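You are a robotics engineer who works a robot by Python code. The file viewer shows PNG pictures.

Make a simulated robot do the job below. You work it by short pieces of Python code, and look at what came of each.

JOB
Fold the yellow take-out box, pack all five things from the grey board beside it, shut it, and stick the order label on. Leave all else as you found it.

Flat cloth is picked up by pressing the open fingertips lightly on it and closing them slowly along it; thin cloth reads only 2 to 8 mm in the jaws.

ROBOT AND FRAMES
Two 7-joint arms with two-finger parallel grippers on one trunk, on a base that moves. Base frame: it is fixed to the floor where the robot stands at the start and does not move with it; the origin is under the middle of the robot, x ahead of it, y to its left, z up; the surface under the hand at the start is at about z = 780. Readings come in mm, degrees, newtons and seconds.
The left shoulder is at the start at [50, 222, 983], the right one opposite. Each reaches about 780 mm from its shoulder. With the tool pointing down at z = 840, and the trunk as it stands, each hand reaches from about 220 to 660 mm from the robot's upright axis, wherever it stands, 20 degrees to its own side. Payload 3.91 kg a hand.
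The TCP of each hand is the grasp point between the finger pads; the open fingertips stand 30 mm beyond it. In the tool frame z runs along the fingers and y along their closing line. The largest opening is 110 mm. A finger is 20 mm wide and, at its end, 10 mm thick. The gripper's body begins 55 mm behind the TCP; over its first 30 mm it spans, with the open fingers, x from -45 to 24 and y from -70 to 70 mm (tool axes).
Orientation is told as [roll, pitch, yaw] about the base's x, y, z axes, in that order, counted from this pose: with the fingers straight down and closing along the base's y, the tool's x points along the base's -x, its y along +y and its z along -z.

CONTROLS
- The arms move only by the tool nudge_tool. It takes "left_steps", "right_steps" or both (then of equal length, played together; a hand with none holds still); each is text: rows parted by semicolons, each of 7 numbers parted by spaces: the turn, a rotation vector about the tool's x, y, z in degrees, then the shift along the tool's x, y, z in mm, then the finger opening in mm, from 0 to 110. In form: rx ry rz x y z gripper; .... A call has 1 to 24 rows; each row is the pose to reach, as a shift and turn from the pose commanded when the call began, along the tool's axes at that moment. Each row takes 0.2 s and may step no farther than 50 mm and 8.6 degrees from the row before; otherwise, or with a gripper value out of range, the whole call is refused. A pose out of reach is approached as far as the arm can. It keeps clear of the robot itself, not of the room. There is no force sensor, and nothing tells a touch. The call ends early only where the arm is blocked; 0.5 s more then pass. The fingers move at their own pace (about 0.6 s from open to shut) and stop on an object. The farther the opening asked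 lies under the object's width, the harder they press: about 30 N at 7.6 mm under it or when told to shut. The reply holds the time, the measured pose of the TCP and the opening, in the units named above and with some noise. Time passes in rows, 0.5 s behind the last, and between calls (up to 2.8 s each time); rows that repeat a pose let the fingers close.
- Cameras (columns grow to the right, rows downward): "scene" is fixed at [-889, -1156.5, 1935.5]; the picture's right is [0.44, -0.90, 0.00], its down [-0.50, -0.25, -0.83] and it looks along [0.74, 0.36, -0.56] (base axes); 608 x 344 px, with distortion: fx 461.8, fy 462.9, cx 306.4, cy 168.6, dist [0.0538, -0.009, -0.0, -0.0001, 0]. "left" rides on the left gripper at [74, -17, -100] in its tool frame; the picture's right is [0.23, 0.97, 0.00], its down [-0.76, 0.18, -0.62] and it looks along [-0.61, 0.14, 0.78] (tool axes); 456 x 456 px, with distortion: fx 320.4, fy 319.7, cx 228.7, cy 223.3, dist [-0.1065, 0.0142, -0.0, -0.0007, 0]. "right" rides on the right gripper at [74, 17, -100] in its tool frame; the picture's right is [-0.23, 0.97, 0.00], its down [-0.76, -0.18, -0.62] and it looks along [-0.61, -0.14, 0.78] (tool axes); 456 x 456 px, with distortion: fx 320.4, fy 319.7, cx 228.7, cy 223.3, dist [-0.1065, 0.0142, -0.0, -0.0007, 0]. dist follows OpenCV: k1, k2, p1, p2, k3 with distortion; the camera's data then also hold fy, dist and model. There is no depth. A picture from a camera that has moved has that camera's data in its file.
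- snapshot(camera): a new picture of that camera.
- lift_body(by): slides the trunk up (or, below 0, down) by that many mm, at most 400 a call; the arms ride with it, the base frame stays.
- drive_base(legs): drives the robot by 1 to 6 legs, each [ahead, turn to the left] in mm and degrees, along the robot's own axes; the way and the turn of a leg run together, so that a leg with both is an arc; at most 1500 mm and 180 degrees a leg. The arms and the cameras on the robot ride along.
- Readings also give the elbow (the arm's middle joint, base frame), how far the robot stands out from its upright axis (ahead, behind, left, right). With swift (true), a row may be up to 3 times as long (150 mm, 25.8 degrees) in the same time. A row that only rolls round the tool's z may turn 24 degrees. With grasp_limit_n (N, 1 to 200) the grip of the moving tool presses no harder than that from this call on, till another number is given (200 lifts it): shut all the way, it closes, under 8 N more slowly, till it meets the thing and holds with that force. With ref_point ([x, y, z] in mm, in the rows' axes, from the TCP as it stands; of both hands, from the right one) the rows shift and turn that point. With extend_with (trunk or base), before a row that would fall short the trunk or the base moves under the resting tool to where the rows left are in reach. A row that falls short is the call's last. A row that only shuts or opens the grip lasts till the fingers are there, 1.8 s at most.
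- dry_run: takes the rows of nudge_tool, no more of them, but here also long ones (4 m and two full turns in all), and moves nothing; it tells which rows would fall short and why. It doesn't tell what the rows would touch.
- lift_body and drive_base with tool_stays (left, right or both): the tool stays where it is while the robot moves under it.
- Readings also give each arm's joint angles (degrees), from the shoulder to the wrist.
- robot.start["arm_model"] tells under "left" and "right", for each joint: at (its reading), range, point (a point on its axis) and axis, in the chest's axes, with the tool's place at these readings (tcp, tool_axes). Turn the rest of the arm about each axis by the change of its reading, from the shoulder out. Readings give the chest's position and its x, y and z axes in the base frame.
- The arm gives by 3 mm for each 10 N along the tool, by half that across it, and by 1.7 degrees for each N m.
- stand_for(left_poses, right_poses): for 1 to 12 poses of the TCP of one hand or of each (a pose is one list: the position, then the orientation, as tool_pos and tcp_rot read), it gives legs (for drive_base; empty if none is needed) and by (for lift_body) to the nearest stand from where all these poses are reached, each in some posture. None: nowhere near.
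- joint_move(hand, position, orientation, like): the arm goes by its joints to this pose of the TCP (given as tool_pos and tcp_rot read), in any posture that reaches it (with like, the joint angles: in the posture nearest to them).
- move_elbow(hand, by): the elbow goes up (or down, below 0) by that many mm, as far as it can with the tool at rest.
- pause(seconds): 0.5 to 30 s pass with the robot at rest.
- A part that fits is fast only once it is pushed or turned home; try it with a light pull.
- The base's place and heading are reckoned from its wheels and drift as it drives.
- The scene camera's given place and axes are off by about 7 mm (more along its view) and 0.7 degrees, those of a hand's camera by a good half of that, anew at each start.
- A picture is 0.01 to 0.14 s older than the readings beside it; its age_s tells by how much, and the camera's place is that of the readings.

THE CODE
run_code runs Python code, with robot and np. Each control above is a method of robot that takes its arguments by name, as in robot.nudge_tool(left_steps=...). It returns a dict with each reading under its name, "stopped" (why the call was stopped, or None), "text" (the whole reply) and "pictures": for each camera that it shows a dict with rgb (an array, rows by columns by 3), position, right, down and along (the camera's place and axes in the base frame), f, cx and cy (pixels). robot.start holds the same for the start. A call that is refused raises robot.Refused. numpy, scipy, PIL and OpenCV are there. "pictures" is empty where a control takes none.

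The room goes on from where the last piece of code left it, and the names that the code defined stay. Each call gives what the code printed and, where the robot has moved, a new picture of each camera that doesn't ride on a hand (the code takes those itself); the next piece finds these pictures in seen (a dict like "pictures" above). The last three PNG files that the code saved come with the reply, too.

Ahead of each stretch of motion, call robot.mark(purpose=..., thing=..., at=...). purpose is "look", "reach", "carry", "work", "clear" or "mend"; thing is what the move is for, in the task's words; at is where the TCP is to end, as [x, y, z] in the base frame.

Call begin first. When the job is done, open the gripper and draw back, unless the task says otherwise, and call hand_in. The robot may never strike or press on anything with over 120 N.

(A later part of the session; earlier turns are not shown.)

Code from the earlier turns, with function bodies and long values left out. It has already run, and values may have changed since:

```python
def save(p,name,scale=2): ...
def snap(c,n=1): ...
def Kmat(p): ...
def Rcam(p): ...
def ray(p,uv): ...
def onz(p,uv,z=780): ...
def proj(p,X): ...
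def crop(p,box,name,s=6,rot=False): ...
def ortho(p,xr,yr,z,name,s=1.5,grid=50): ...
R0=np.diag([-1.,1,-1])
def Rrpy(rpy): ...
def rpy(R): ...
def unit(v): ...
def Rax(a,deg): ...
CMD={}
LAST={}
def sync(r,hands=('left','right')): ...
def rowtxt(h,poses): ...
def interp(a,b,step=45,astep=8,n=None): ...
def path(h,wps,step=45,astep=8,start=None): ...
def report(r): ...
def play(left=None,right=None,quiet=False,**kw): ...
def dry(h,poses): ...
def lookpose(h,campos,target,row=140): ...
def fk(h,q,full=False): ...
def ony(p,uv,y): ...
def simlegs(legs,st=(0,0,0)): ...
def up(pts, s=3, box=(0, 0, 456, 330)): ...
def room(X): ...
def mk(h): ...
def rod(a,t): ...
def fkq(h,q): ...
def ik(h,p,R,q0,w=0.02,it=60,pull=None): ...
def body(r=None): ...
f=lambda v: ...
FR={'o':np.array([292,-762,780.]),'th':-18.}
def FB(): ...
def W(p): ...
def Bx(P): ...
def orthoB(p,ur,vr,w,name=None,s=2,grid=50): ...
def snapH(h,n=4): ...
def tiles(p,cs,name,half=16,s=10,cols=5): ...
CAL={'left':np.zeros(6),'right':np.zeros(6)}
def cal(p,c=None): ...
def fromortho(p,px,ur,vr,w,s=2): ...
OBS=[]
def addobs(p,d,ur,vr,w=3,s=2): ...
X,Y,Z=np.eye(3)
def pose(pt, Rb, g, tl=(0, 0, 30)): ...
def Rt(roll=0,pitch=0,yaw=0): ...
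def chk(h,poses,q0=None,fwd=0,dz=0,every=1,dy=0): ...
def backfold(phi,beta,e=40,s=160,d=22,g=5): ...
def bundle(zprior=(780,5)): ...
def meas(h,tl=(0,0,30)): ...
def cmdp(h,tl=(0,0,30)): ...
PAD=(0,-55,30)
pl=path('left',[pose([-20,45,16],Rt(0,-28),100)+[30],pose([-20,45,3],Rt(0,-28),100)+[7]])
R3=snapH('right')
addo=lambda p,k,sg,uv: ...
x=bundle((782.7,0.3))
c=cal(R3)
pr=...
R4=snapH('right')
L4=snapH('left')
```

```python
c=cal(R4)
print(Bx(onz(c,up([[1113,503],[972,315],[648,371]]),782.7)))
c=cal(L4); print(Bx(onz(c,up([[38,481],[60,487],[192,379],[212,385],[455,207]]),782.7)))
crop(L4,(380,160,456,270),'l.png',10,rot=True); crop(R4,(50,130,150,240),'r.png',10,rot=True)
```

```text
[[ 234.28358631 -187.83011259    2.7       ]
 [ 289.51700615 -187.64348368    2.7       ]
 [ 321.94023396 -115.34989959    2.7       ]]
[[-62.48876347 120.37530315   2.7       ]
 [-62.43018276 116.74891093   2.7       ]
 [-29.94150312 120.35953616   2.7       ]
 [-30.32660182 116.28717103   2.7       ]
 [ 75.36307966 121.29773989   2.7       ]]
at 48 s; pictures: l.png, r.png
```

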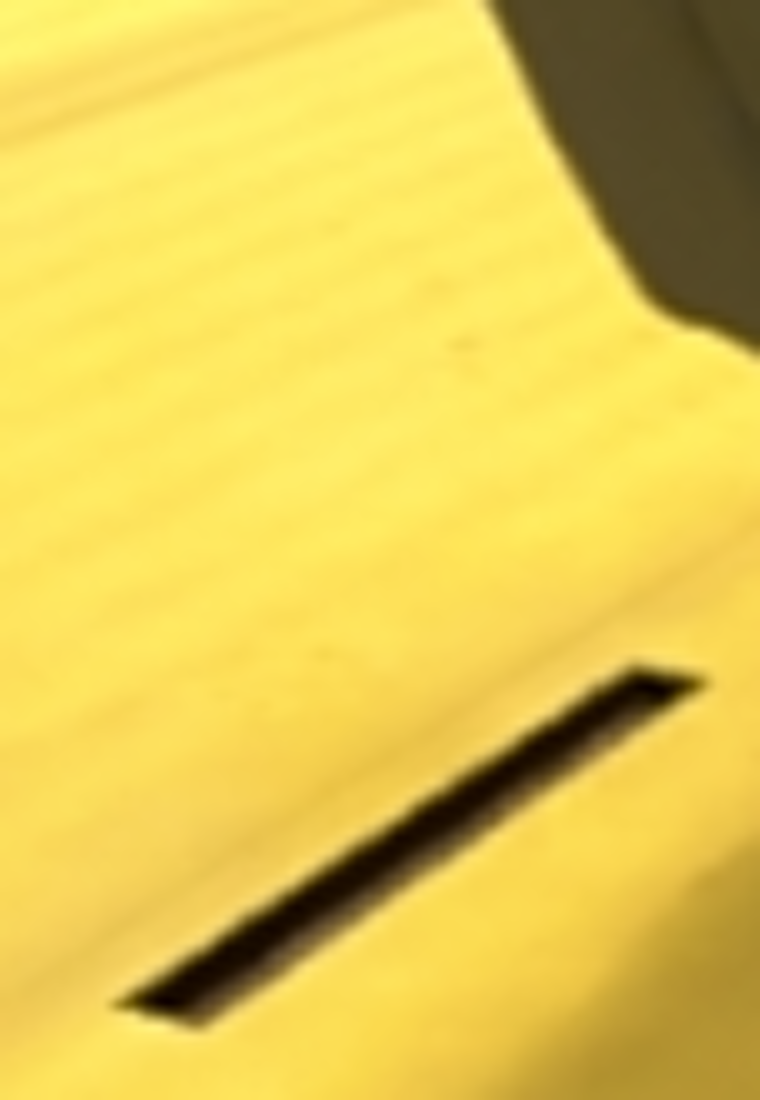

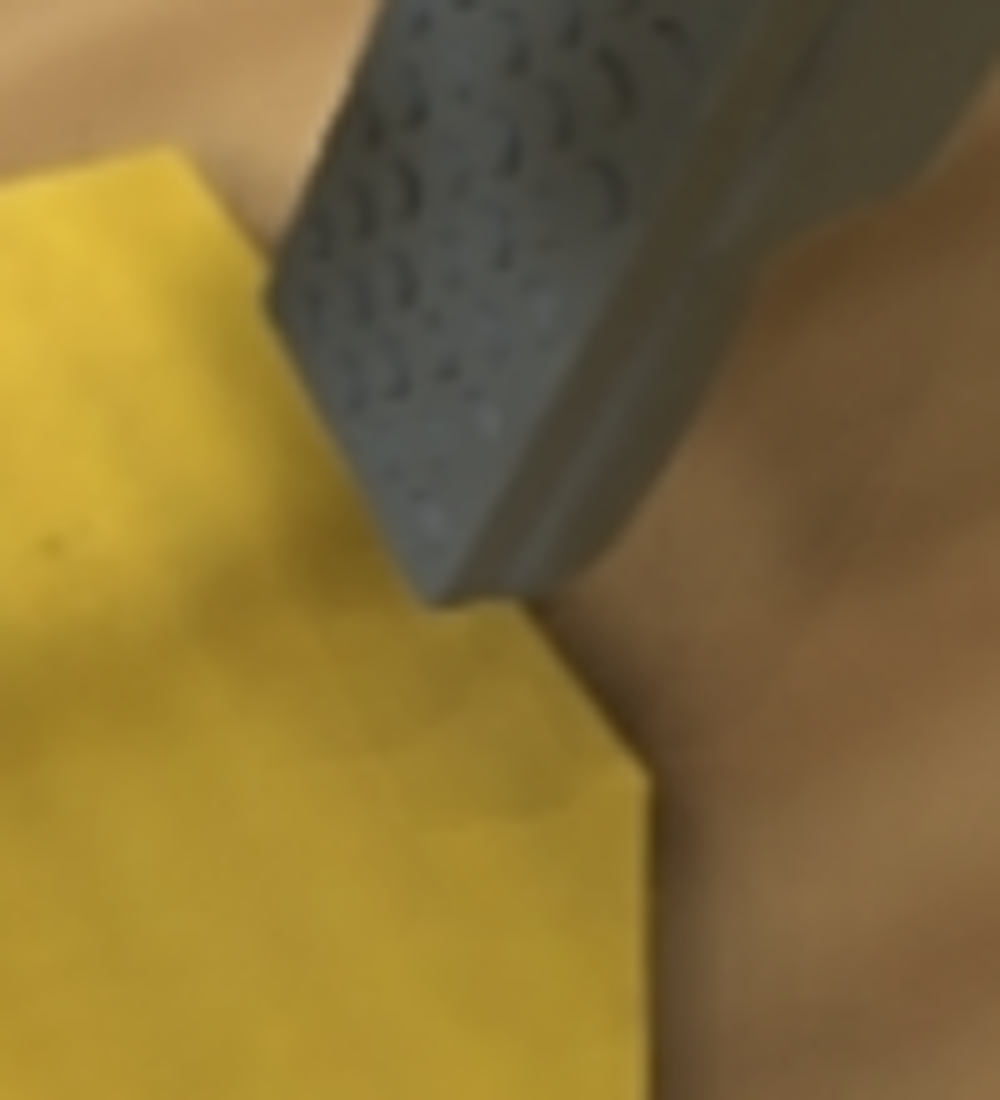

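```python
pr=path('right',[pose([247,-194,14],Rt(4,-14),110,PAD)+[12],pose([248,-194,3.0],Rt(4,-14),110,PAD)+[6],pose([248,-189,3.0],Rt(4,-14),110,PAD)+[5],pose([248,-183,3.0],Rt(4,-14),110,PAD)+[3]])
robot.mark(purpose='mend',thing='lid side flap of the yellow box',at=pr[-1][0].tolist())
play(right=pr)
print(meas('right',PAD),cmdp('right',PAD),meas('right',(9.3,-55,30)))
R4=snapH('right'); L4=snapH('left'); crop(R4,(0,0,456,330),'r.png',3,rot=True); crop(R4,(60,140,150,230),'r2.png',10,rot=True); crop(L4,(0,0,456,330),'l.png',3,rot=True)
```

```text
left [292.9, -722.0, 813.2] [0.0, -28.9, -16.8] open 99.9 err [-1.6  0.9  7.5] 1.1 q [13.6, 10.8, -52.8, 111.4, -5.8, -93.7, 53.1] elb [130.9, -430.6, 897.8]
right [501.0, -976.2, 814.0] [3.6, -14.4, -18.0] open 110.0 err [-0.1 -4.6 -1.9] 0.7 q [60.1, -2.4, -17.3, 24.1, 14.9, -68.7, 9.5] elb [169.2, -931.8, 1052.0]
t 50.4 stopped None chest [-72.5, -643.8, 1182.1] base [-73.3, -638.1, -17.1]
[ 249.68282028 -187.69662212    1.6548623 ] [ 248. -183.    3.] [ 240.67574901 -187.58021969   -0.65795365]
at 50 s; pictures: scene, r.png, r2.png, l.png
```

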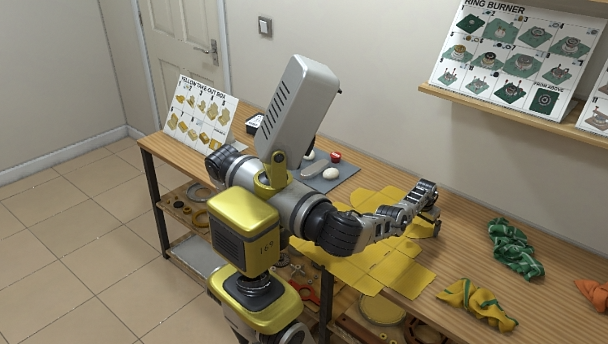

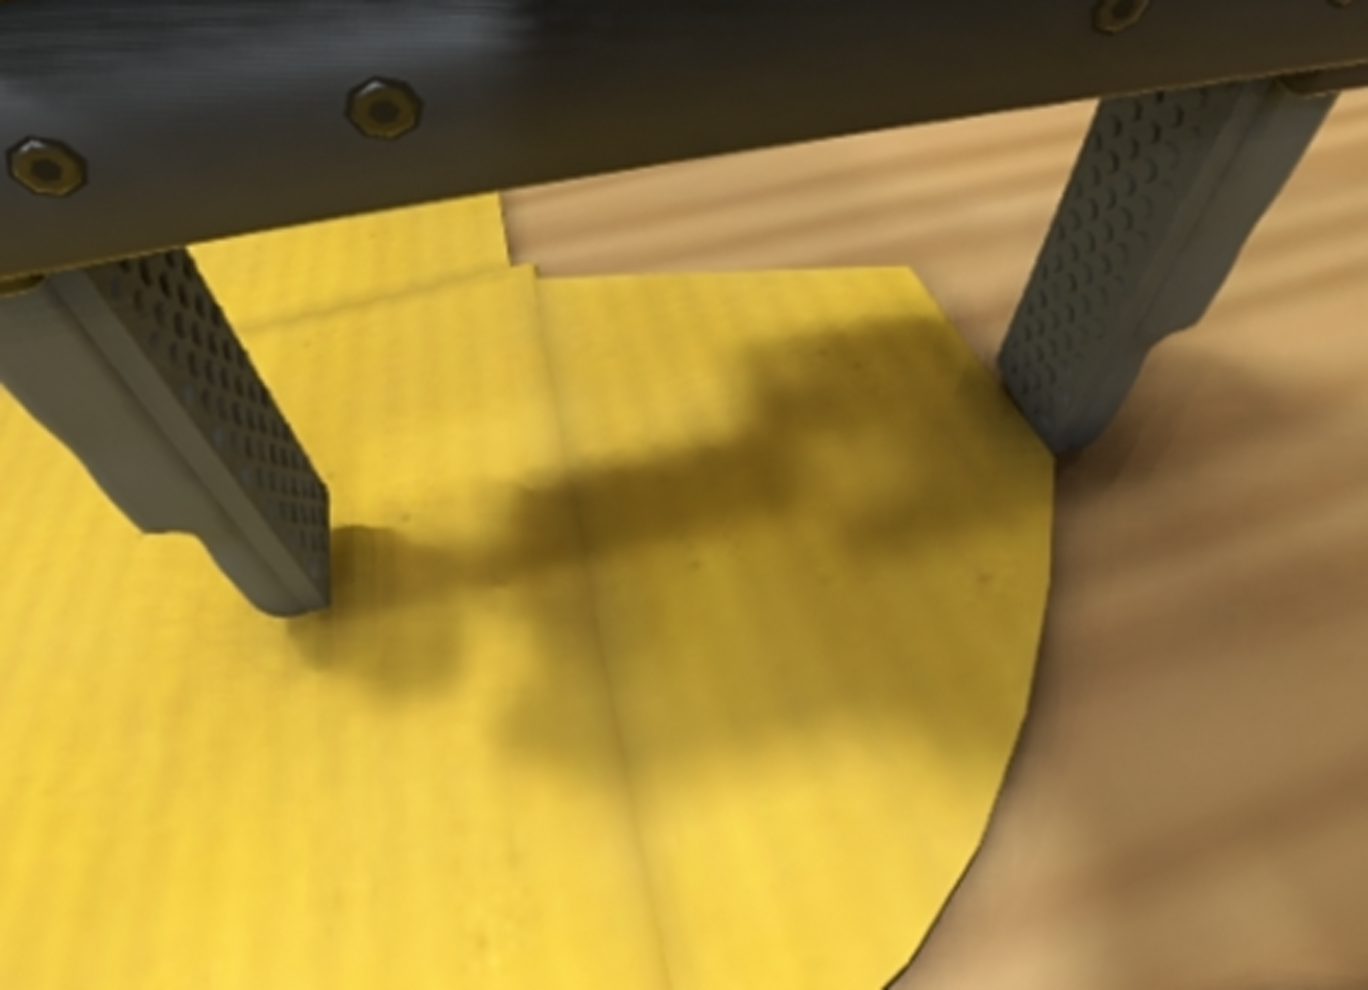

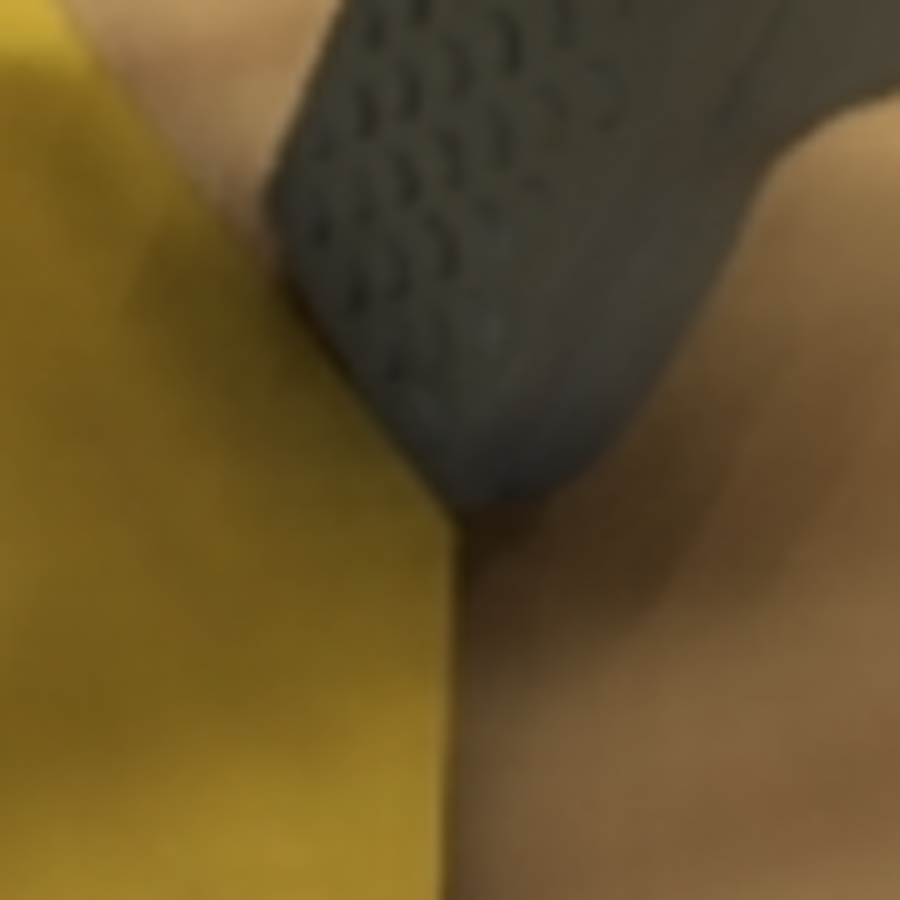

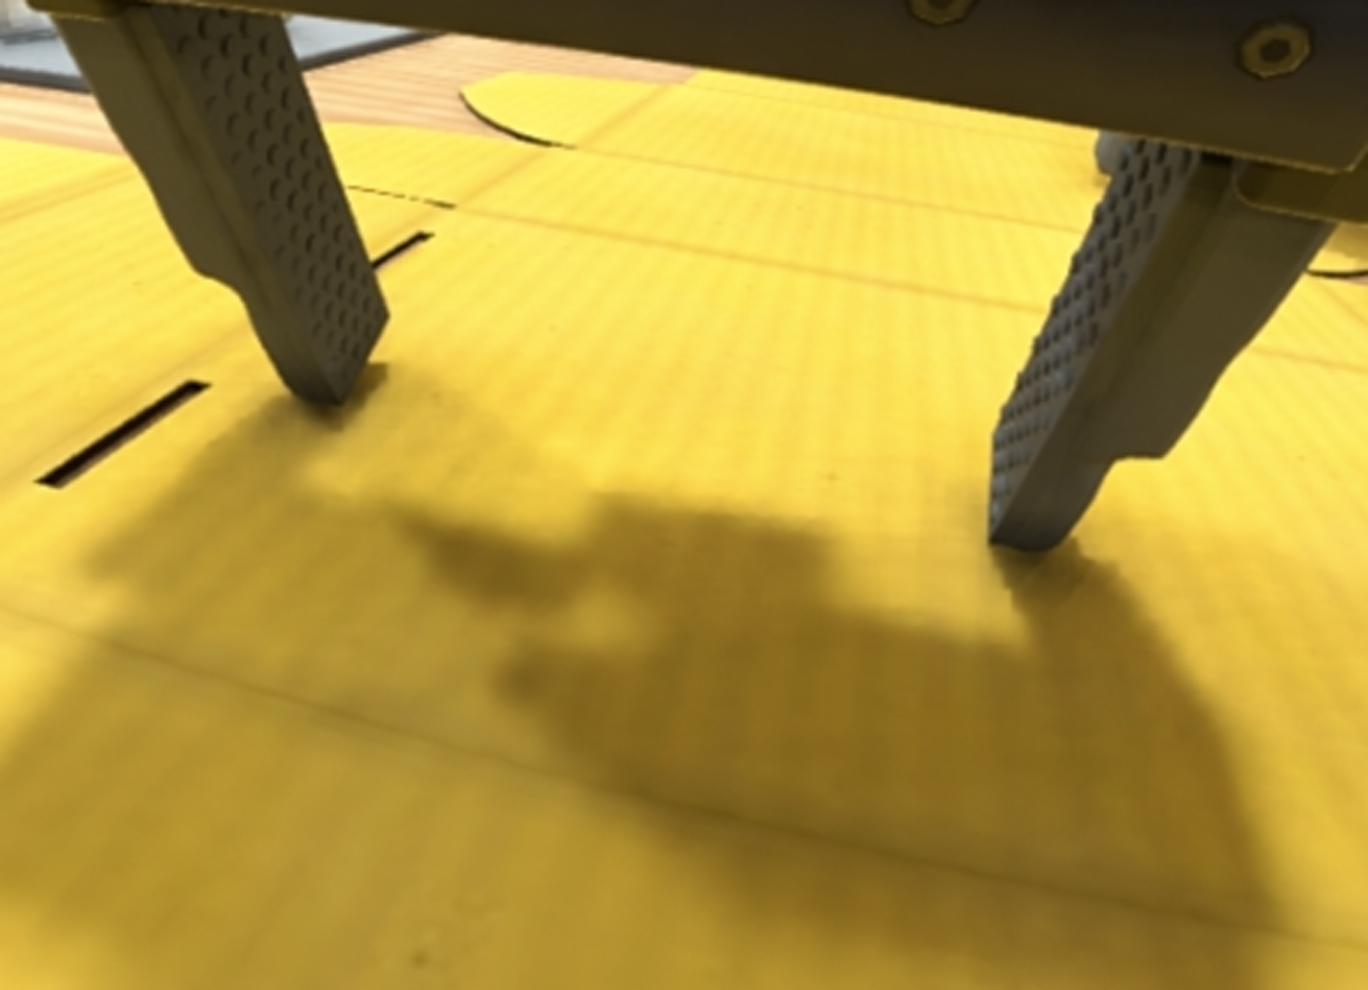

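```python
pr=[]
for th,ro in ((2,4),(5,6),(9,9),(14,13),(20,18)):
    t=np.radians(th); pr.append(pose([248-th*0.05,-117-72.5*np.cos(t)+6.5+th*0.05,3.0+72.5*np.sin(t)],Rt(ro,-14),110,PAD))
robot.mark(purpose='work',thing='lid side flap of the yellow box',at=pr[-1][0].tolist())
play(right=pr)
print(meas('right',PAD),cmdp('right',PAD))
R4=snapH('right'); L4=snapH('left'); crop(R4,(0,0,456,330),'r.png',3,rot=True); crop(L4,(0,0,456,330),'l.png',3,rot=True)
```

```text
left [293.2, -721.8, 813.2] [0.2, -29.0, -16.8] open 100.0 err [-1.3  1.1  7.5] 1.3 q [13.6, 10.7, -52.9, 111.3, -5.9, -93.7, 53.2] elb [130.9, -430.6, 897.8]
right [498.4, -974.7, 852.6] [18.4, -13.3, -21.5] open 110.0 err [-0.5  0.6  0.1] 0.2 q [56.6, 1.5, -9.1, 36.1, 25.0, -77.0, 4.9] elb [154.1, -947.1, 1035.5]
t 51.8 stopped None chest [-73.2, -641.8, 1182.4] base [-73.3, -638.0, -17.1]
[ 246.49063522 -177.30624267   28.00215381] [ 247.         -177.62771501   27.79646039]
at 52 s; pictures: scene, r.png, l.png
```

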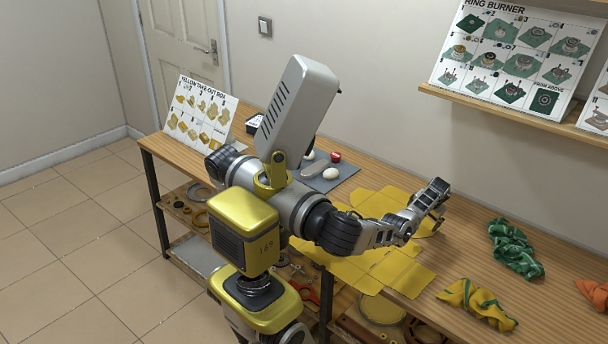

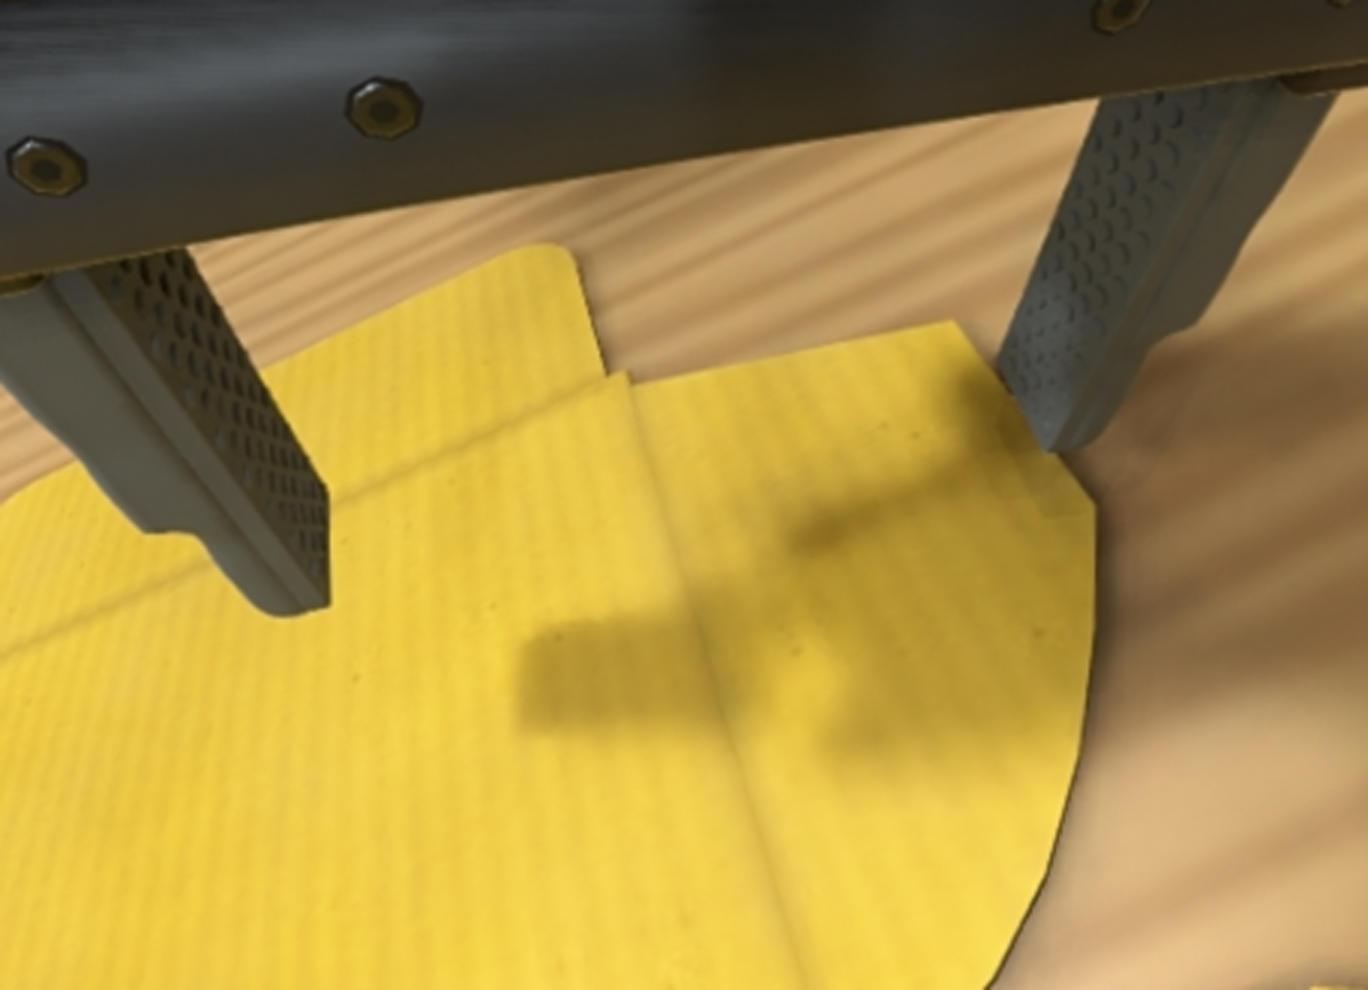

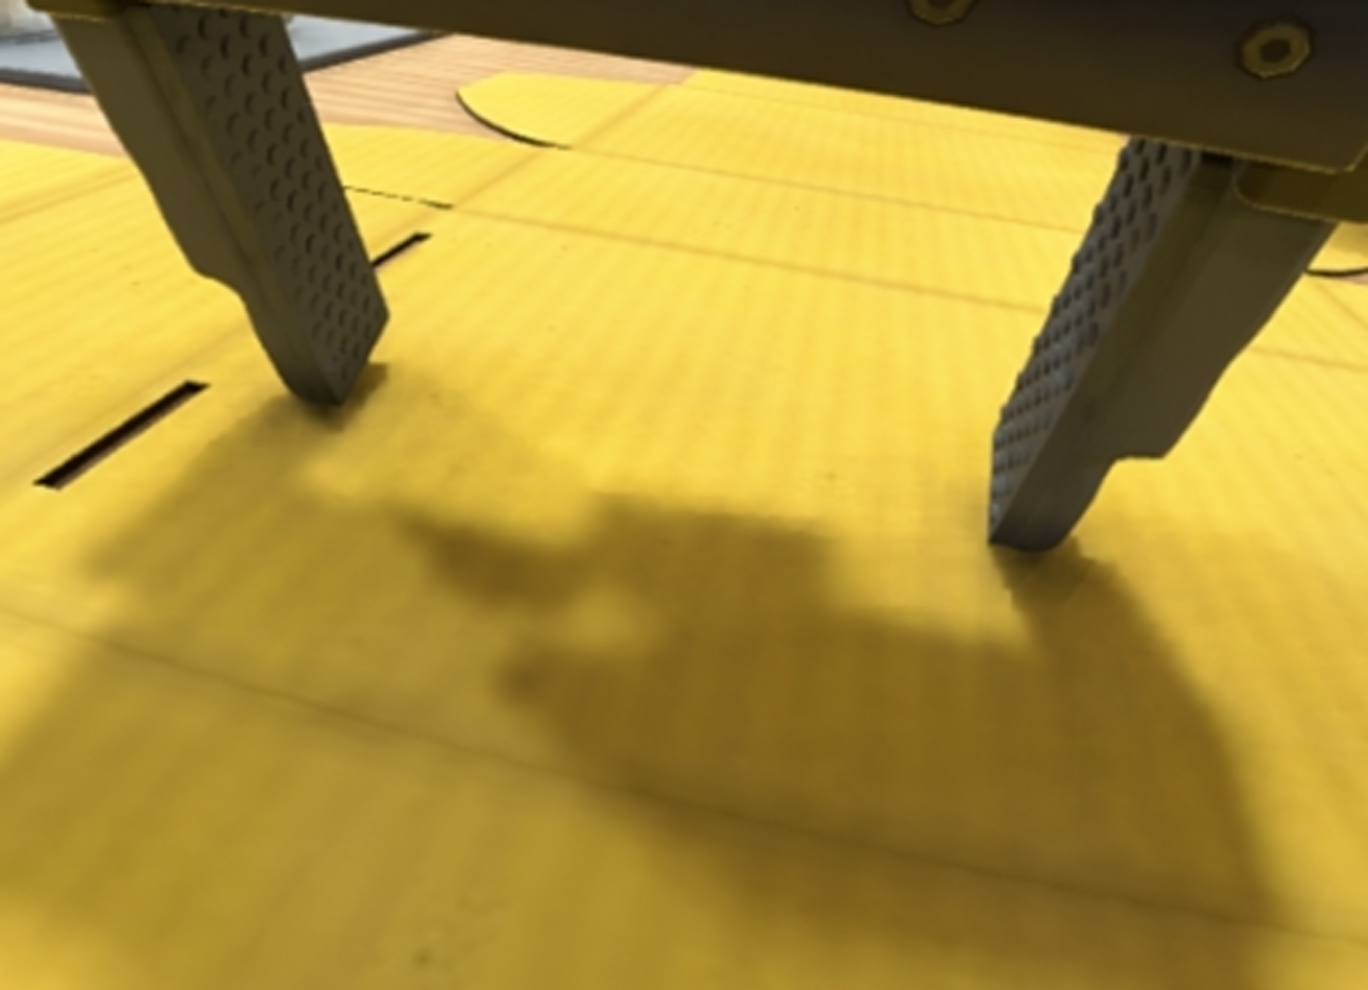

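```python
def Rfw(al,yaw=90): return Rax(Y,-al)@Rax(Z,yaw)@R0   # closing along u, leaning toward the robot by al
def frontpose(psi,al,v=-90,g=50,d=22):
    p=np.radians(psi); a=np.radians(al)
    if psi<=90-al: E=np.array([-82-84*np.cos(p),1.5+84*np.sin(p)]); tip=E+d*np.array([np.sin(a),-np.cos(a)])
    else: r=84-d; tip=np.array([-82-r*np.cos(p)-1.5*np.sin(p),1.5+r*np.sin(p)-1.5*np.cos(p)])
    return pose([tip[0],v,tip[1]],Rfw(al),g,(0,g/2,30))
NP=(0,25,30)
app=path('right',[pose([100,-190,70],Rt(10,-15,20),80),pose([-150,-130,60],Rfw(30,80),50,NP),pose([-180,-90,10],Rfw(38),50,NP)+[30],pose([-176,-90,-15],Rfw(38),50,NP)+[25]])
fold=[frontpose(p,a) for p,a in ((0,38),(8,38),(18,37),(30,35),(44,32),(58,28),(72,22),(86,15),(98,9),(108,4),(116,0),(120,0))]
chk('right',app+fold,every=2)
dry('right',app+fold)
pl=path('left',[pose([-25,46,-3],Rt(0,-4),100,(9.3,0,30))]); print(cmdp('left',(9.3,0,30))); chk('left',pl); dry('left',pl)
```

```text
0 [ 47.   6. -11.  56.  27. -87.   4.] err 0.0 0.0 elb [ 280. -248. -188.]
2 [ 34.  15. -13.  82.  34. -98.   2.] err 0.0 0.0 elb [ 229. -296. -227.]
4 [  26.   24.  -17.  101.   39. -101.    0.] err 0.0 0.0 elb [ 185. -339. -239.]
6 [  20.   32.  -25.  117.   37. -100.   -1.] err 0.0 0.0 elb [ 154. -372. -236.]
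8 [ 15.  38. -34. 130.  31. -98.  -3.] err 0.0 0.0 elb [ 130. -398. -227.]
10 [ 11.  42. -44. 141.  19. -99.  -6.] err 0.2 0.0 elb [ 109. -411. -223.]
11 [  -3.   26.  -36.  141.    1. -104.  -29.] err 17.3 2.4 elb [  51. -344. -272.]
12 [-15.  15. -35. 141. -18. -99. -47.] err 30.8 4.5 elb [ -12. -287. -285.]
13 [-32.   4. -32. 141. -30. -82. -60.] err 21.4 3.0 elb [ -95. -231. -261.]
14 [-39.   5. -33. 141. -34. -72. -60.] err 8.2 1.2 elb [-126. -237. -241.]
16 [-29.  22. -47. 137. -36. -76. -40.] err 0.0 0.0 elb [ -76. -322. -251.]
18 [-17.  28. -52. 133. -30. -80. -32.] err 0.0 0.0 elb [ -19. -346. -263.]
20 [-10.  30. -56. 137. -25. -88. -31.] err 0.0 0.0 elb [  13. -355. -265.]
22 [   1.   28.  -55.  140.  -11. -101.  -32.] err 0.0 0.0 elb [  67. -349. -270.]
24 [  15.   26.  -50.  135.   12. -110.  -31.] err 0.0 0.0 elb [ 135. -339. -261.]
26 [  29.   26.  -50.  122.   35. -112.  -28.] err 0.0 0.0 elb [ 196. -341. -232.]
28 [  35.   24.  -49.  111.   45. -112.  -31.] err 0.0 0.0 elb [ 220. -331. -220.]
29 [  35.   24.  -49.  110.   45. -112.  -32.] err 0.0 0.0 elb [ 221. -331. -219.]
right hand would fall short: row 6, 7, 8, 9, 10 (row 6: joint 4 at its end (1 is at the shoulder); short by 11.0 mm and 3.0 degrees; another posture of the arm reaches the last pose; with extend_with the robot looks for a place from which the rows are in reach)
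[-24.44533694  45.96746633  -5.16357281]
0 [ 12.   6. -46. 108.  -3. -97.  45.] err 0.0 0.0 elb [ 126.  237. -288.]
1 [  12.    1.  -41.  105.   -1. -101.   40.] err 0.0 0.0 elb [ 129.  216. -288.]
2 [  14.   -2.  -37.  101.    1. -105.   36.] err 0.0 0.0 elb [ 138.  199. -284.]
3 [  16.   -5.  -33.   96.    3. -110.   34.] err 0.0 0.0 elb [ 150.  186. -279.]
every row is in reach
at 52 s; pictures: scene
```

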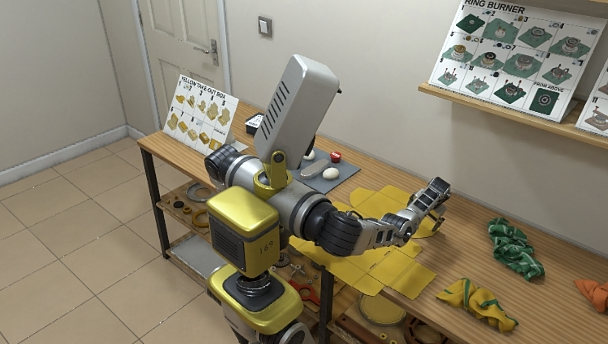

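```python
app=path('right',[pose([90,-165,60],Rt(8,-12,25),80),pose([-110,-100,28],Rfw(14,80),50,NP),pose([-172,-85,14],Rfw(26),50,NP)+[40],pose([-178,-85,-14],Rfw(36),50,NP)+[20]])
chk('right',app,every=2)
a=dry('right',app)
pl=path('left',[pose([-24.5,46,-3],Rt(0,-4),100,(9.3,0,30))],astep=5)
if 'every row' in a['text']:
    robot.mark(purpose='reach',thing='front wall of the yellow box',at=app[-1][0].tolist())
    play(left=pl,right=app)
    R4=snapH('right'); L4=snapH('left'); crop(R4,(0,0,456,330),'r.png',3,rot=True); crop(L4,(0,0,456,330),'l.png',3,rot=True)
```

```text
0 [ 47.   5. -12.  56.  27. -87.   4.] err 0.0 0.0 elb [ 281. -244. -188.]
2 [  35.   13.  -16.   82.   33. -100.    0.] err 0.0 0.0 elb [ 232. -286. -227.]
4 [  28.   21.  -22.   98.   37. -104.   -3.] err 0.0 0.0 elb [ 197. -322. -239.]
6 [  24.   26.  -30.  109.   37. -103.   -6.] err 0.0 0.0 elb [ 177. -344. -241.]
8 [  22.   30.  -39.  118.   35. -103.  -10.] err 0.0 0.0 elb [ 163. -361. -239.]
10 [  20.   33.  -49.  127.   29. -104.  -14.] err 0.0 0.0 elb [ 153. -369. -238.]
12 [  15.   34.  -61.  136.   11. -103.  -16.] err 0.0 0.0 elb [ 126. -373. -246.]
14 [  4.  35. -72. 137. -15. -97. -17.] err 0.0 0.0 elb [  75. -377. -254.]
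15 [ -1.  35. -72. 134. -26. -91. -16.] err 0.0 0.0 elb [  51. -379. -254.]
right hand would fall short: row 16 (row 16: the arm would meet the robot's body; short by 15.0 mm and 5.0 degrees; no clear posture reaches the last pose from here; it does with the base -100.0 mm ahead and 0.0 to the left; it does with the tool turned by [4.0, 14.0, 0.0] degrees about the base axes; with extend_with the robot looks for a place from which the rows are in reach)
at 52 s; pictures: scene
```

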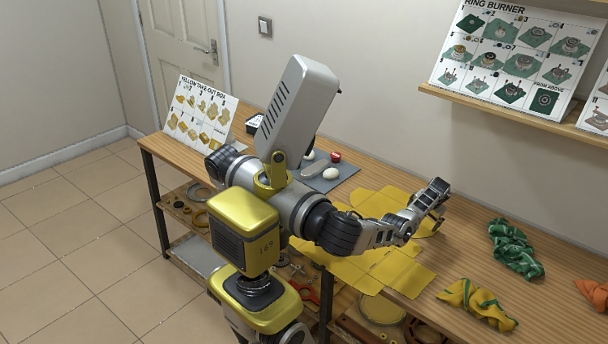

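```python
NP=(0,30,30)
for al,v in ((29,-95),(26,-95),(23,-95)):
    wps=[pose([90,-165,60],Rt(8,-12,25),80),pose([-110,-105,28],Rfw(12,80),60,NP),pose([-174,v,12],Rfw(al-6),60,NP)+[40],pose([-170,v,-14],Rfw(al),60,NP)+[20]]
    app=path('right',wps)
    fold=[frontpose(p,a,v,60,20) for p,a in ((0,al),(6,al),(15,al+2),(28,al+3),(42,al+3),(57,al),(72,20),(86,14),(98,8),(108,4),(116,0),(120,0))]
    r=robot.dry_run(right_steps=rowtxt('right',[w[:3] for w in wps]+fold)); print(al,r['text'])
    if 'every row' in r['text']: break
```

```text
29 every row is in reach
at 52 s; pictures: scene
```

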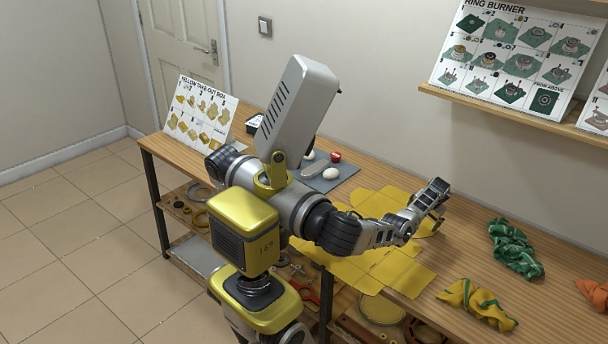

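```python
robot.mark(purpose='reach',thing='front wall of the yellow box',at=app[-1][0].tolist())
play(left=pl,right=app)
R4=snapH('right'); L4=snapH('left'); crop(R4,(0,0,456,330),'r.png',3,rot=True); crop(L4,(0,0,456,330),'l.png',3,rot=True)
print(meas('right',NP),meas('left',(9.3,0,30)))
```

```text
left [306.1, -726.0, 812.0] [0.0, -4.5, -17.1] open 100.0 err [-0.8  0.8  4.4] 0.5 q [22.3, 2.5, -41.6, 97.5, 14.4, -108.9, 44.5] elb [161.6, -481.8, 912.3]
right [128.2, -821.4, 806.1] [-28.9, 0.0, 72.8] open 60.0 err [-2.2 -1.8 -0.7] 0.1 q [0.5, 35.8, -64.7, 135.8, -12.2, -92.7, -21.1] elb [-128.3, -1028.0, 930.2]
t 56.0 stopped None chest [-72.7, -642.0, 1182.3] base [-73.3, -638.1, -17.1]
[-171.64407949  -97.37904254  -14.66240731] [-25.21223285  46.50125476   1.3628104 ]
at 56 s; pictures: scene, r.png, l.png
```

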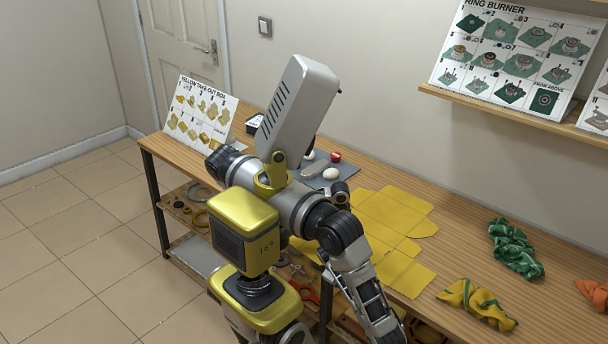

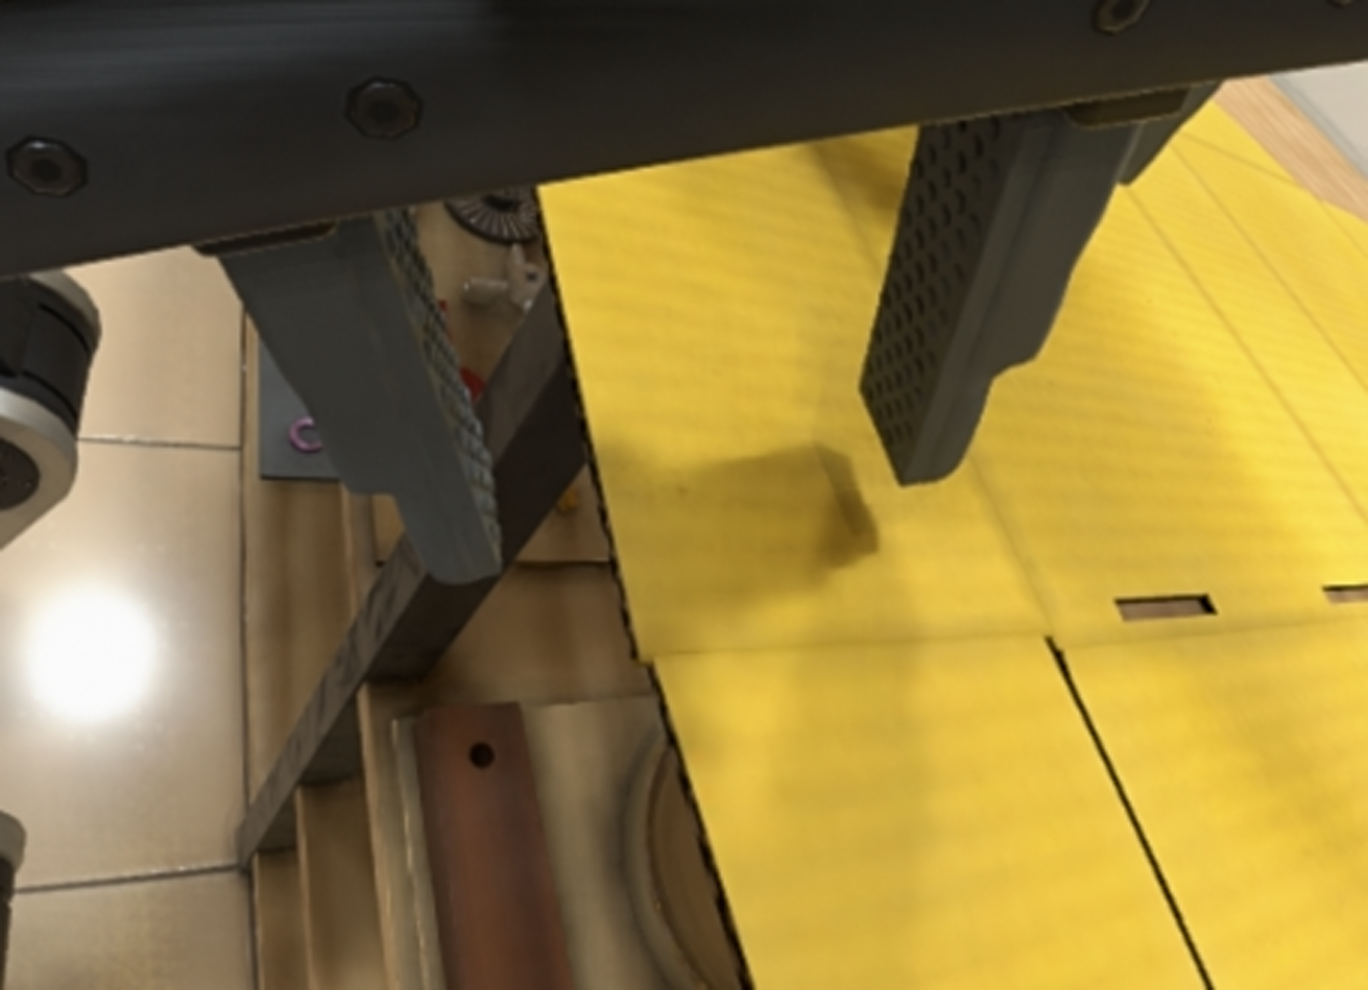

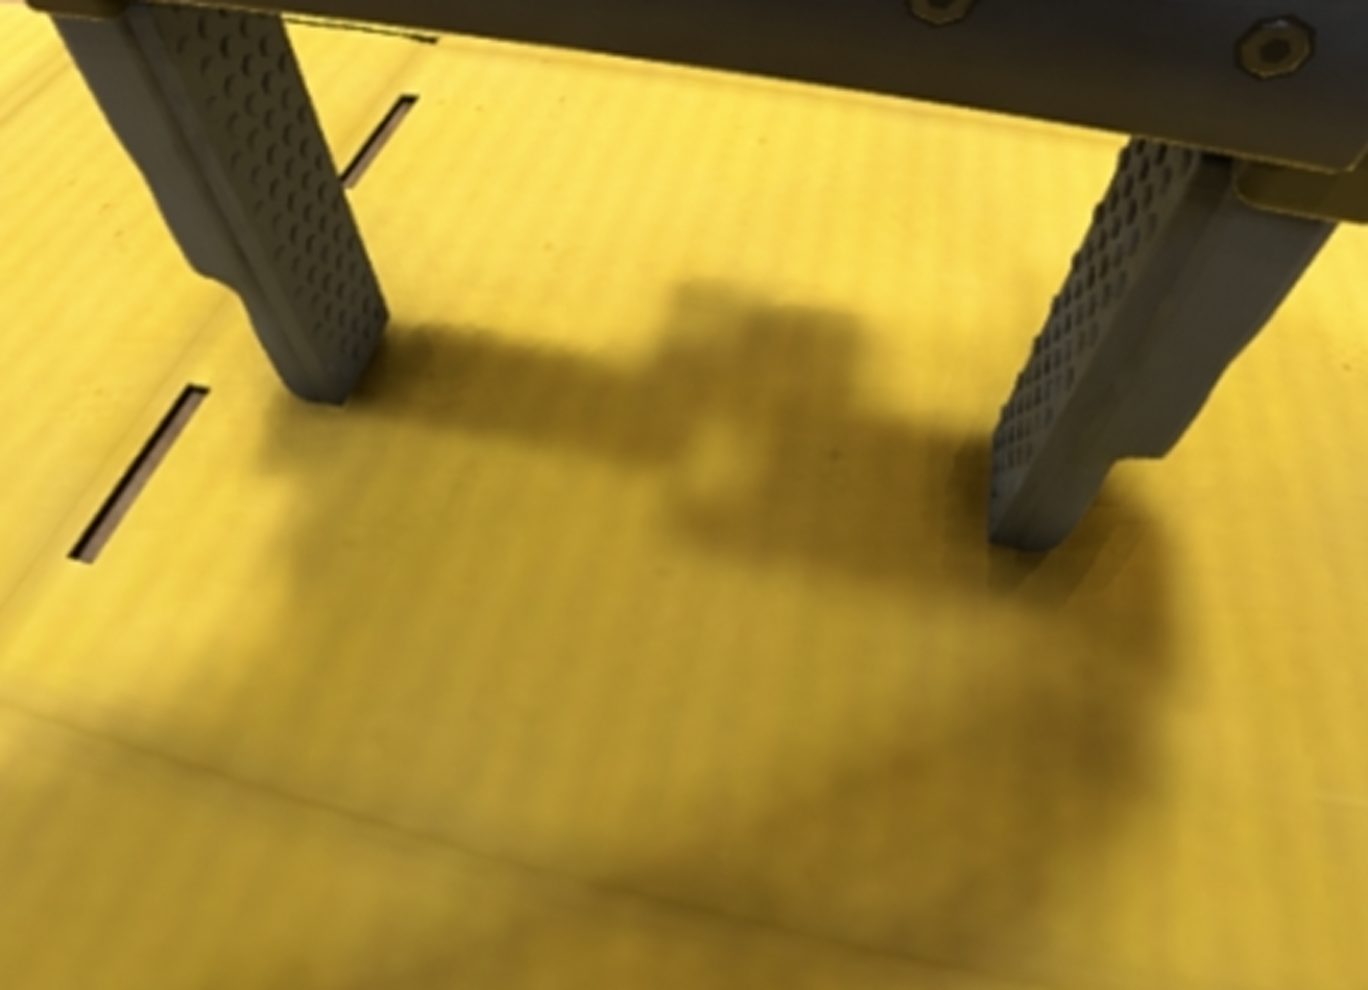

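```python
c=cal(R4); print(Bx(onz(c,up([[1050,638],[640,658],[1117,600],[1210,596],[1122,620],[1216,613],[545,190]]),782.7)).round(1))
c=cal(L4); print(Bx(onz(c,up([[68,557],[92,562],[188,386],[210,388],[400,97],[418,97],[437,42],[100,730],[900,965]]),782.7)).round(1))
def dens(h,ps,step=45,astep=8): return path(h,ps,step,astep)
fold=[frontpose(p,a,-95,60,20) for p,a in ((0,29),(6,29),(15,31),(28,32),(42,32))]
robot.mark(purpose='work',thing='front wall of the yellow box',at=fold[-1][0].tolist())
play(right=dens('right',fold,20))
R4=snapH('right'); L4=snapH('left'); crop(R4,(0,0,456,330),'r.png',3,rot=True); crop(L4,(0,0,456,330),'l.png',3,rot=True)
```

```text
[[ -83.1 -128.     2.7]
 [-162.3 -128.4    2.7]
 [ -59.1 -121.4    2.7]
 [ -26.6 -121.2    2.7]
 [ -60.7 -125.4    2.7]
 [ -28.  -125.     2.7]
 [-162.1  -41.     2.7]]
[[-61.9 122.9   2.7]
 [-61.5 118.8   2.7]
 [-29.  123.2   2.7]
 [-28.4 119.3   2.7]
 [ 55.7 124.5   2.7]
 [ 56.7 120.6   2.7]
 [ 79.2 126.    2.7]
 [-82.2 103.1   2.7]
 [-82.3   2.3   2.7]]
left [307.1, -727.2, 813.8] [0.0, -4.7, -17.0] open 100.0 err [ 0.2 -0.4  6.2] 0.7 q [22.3, 2.5, -41.6, 97.4, 14.2, -108.7, 44.6] elb [163.5, -483.7, 914.0]
right [159.7, -829.3, 862.4] [-31.1, 0.3, 72.9] open 61.1 err [-3.2  0.4  0.3] 1.0 q [7.0, 32.7, -59.9, 141.4, -6.3, -102.0, -26.5] elb [-94.6, -1021.5, 924.3]
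t 57.5 stopped None chest [-72.9, -642.3, 1182.3] base [-73.3, -638.1, -17.1]
at 58 s; pictures: scene, r.png, l.png
```

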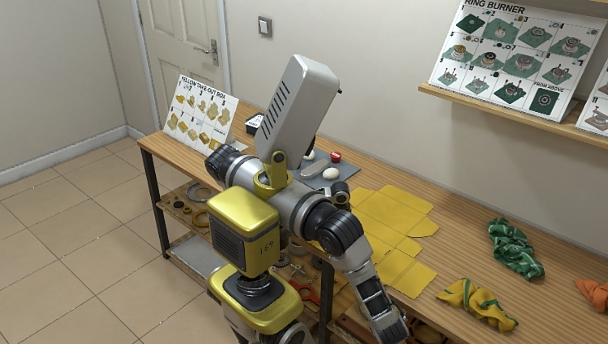

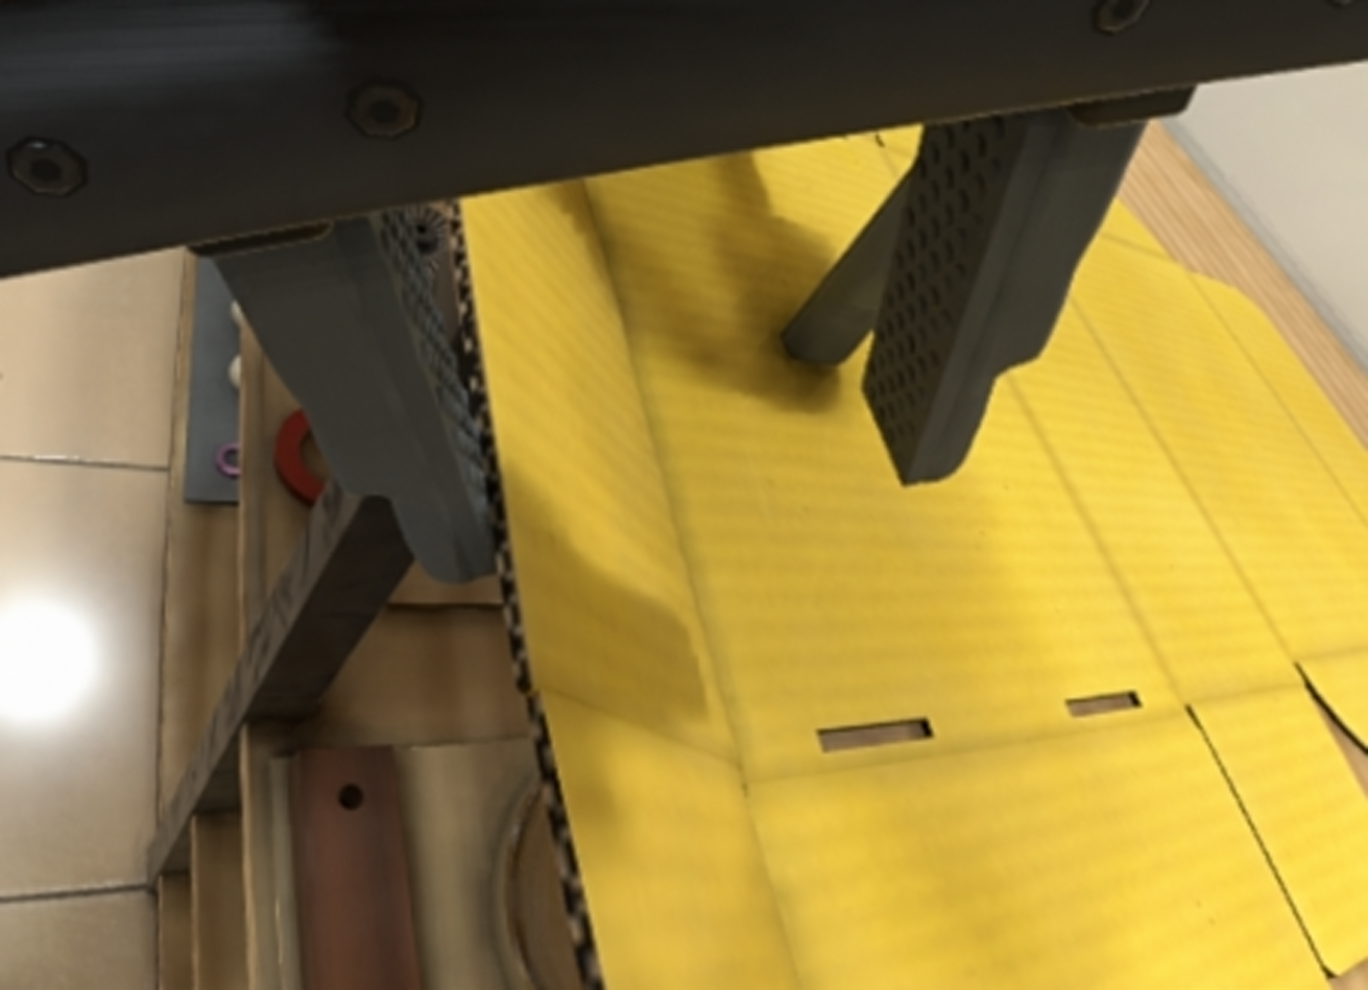

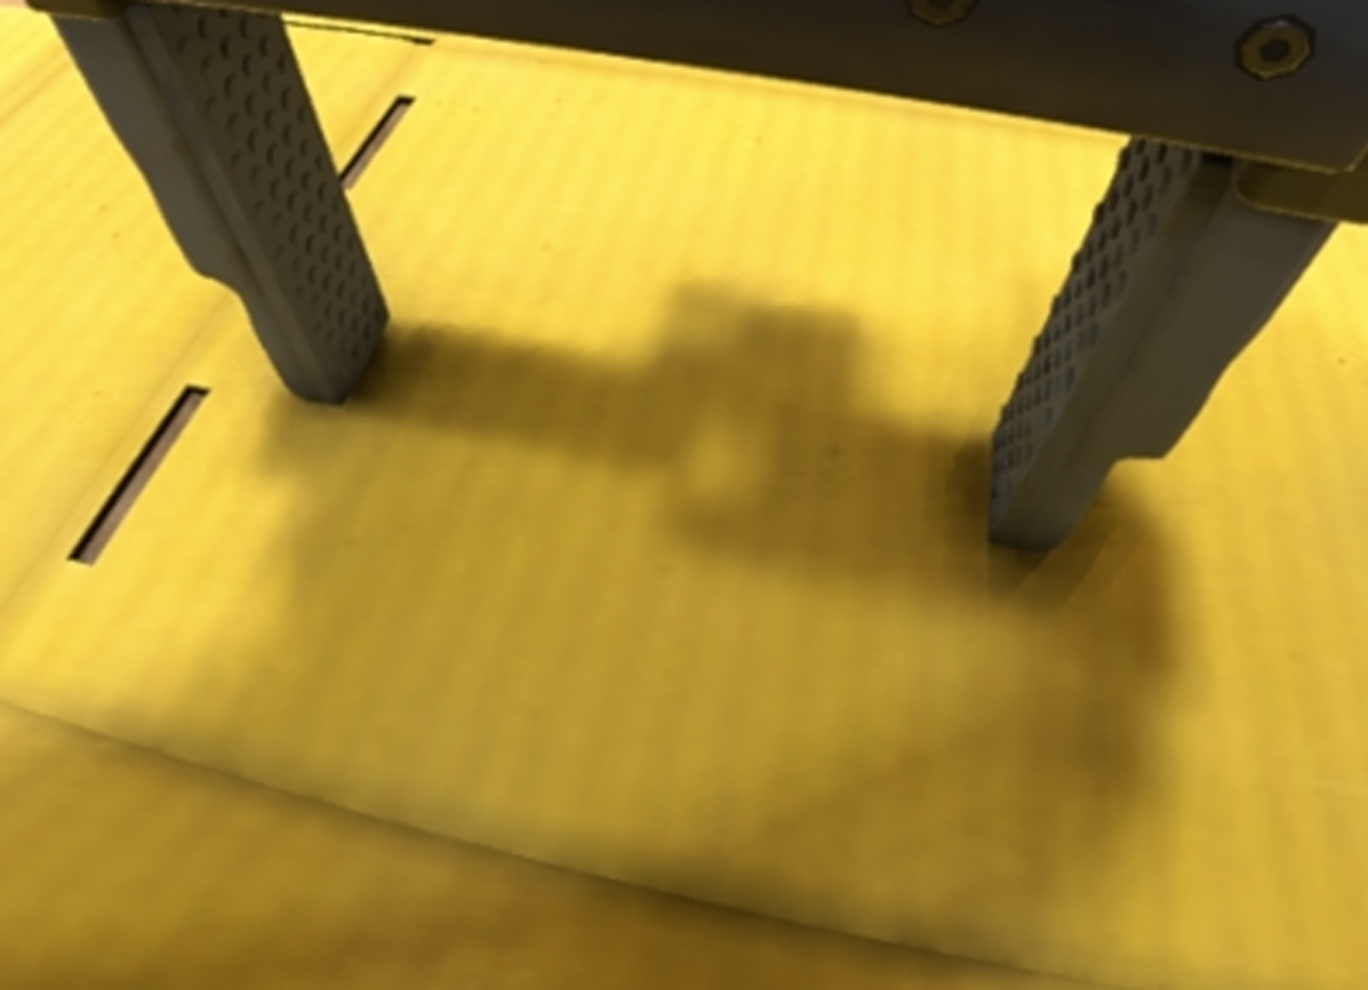

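```python
fold=[frontpose(p,a,-95,60,22) for p,a in ((57,28),(72,20),(86,14),(98,8),(108,4),(116,0),(120,0))]
robot.mark(purpose='work',thing='front wall of the yellow box',at=fold[-1][0].tolist())
play(right=dens('right',fold,25))
R4=snapH('right'); crop(R4,(0,0,456,330),'r.png',3,rot=True); print(meas('right',NP),cmdp('right',NP))
play(right=path('right',[pose([-88,-95,50],Rfw(0),70)],step=25))
R5=snapH('right'); crop(R5,(0,0,456,330),'r2.png',3,rot=True)
```

```text
left [307.6, -727.0, 813.7] [-0.1, -4.6, -17.0] open 99.9 err [ 0.7 -0.2  6.1] 0.7 q [22.4, 2.5, -41.6, 97.4, 14.4, -108.8, 44.4] elb [164.2, -482.5, 914.8]
right [258.1, -859.2, 866.7] [0.2, -0.2, 73.0] open 60.6 err [-2.2  0.8  0.8] 0.4 q [34.1, 23.9, -47.0, 109.8, 44.1, -112.6, -33.8] elb [40.2, -1022.9, 959.9]
t 59.2 stopped None chest [-72.8, -642.1, 1181.9] base [-73.3, -638.1, -17.1]
[-54.71736659 -94.95522677  56.80508444] [-52.29903811 -95.          55.94357503]
left [307.6, -727.0, 813.7] [0.0, -4.5, -17.0] open 99.9 err [ 0.7 -0.2  6.1] 0.6 q [22.4, 2.5, -41.6, 97.3, 14.4, -108.7, 44.4] elb [164.0, -480.0, 912.3]
right [195.6, -841.2, 858.8] [-0.4, -0.1, 72.7] open 69.9 err [-1.9 -0.7 -1.2] 0.4 q [34.2, 32.8, -58.3, 123.0, 48.4, -107.7, -19.6] elb [14.5, -1053.5, 971.7]
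t 60.3 stopped None chest [-72.7, -641.3, 1183.1] base [-73.3, -638.1, -17.1]
at 60 s; pictures: scene, r.png, r2.png
```

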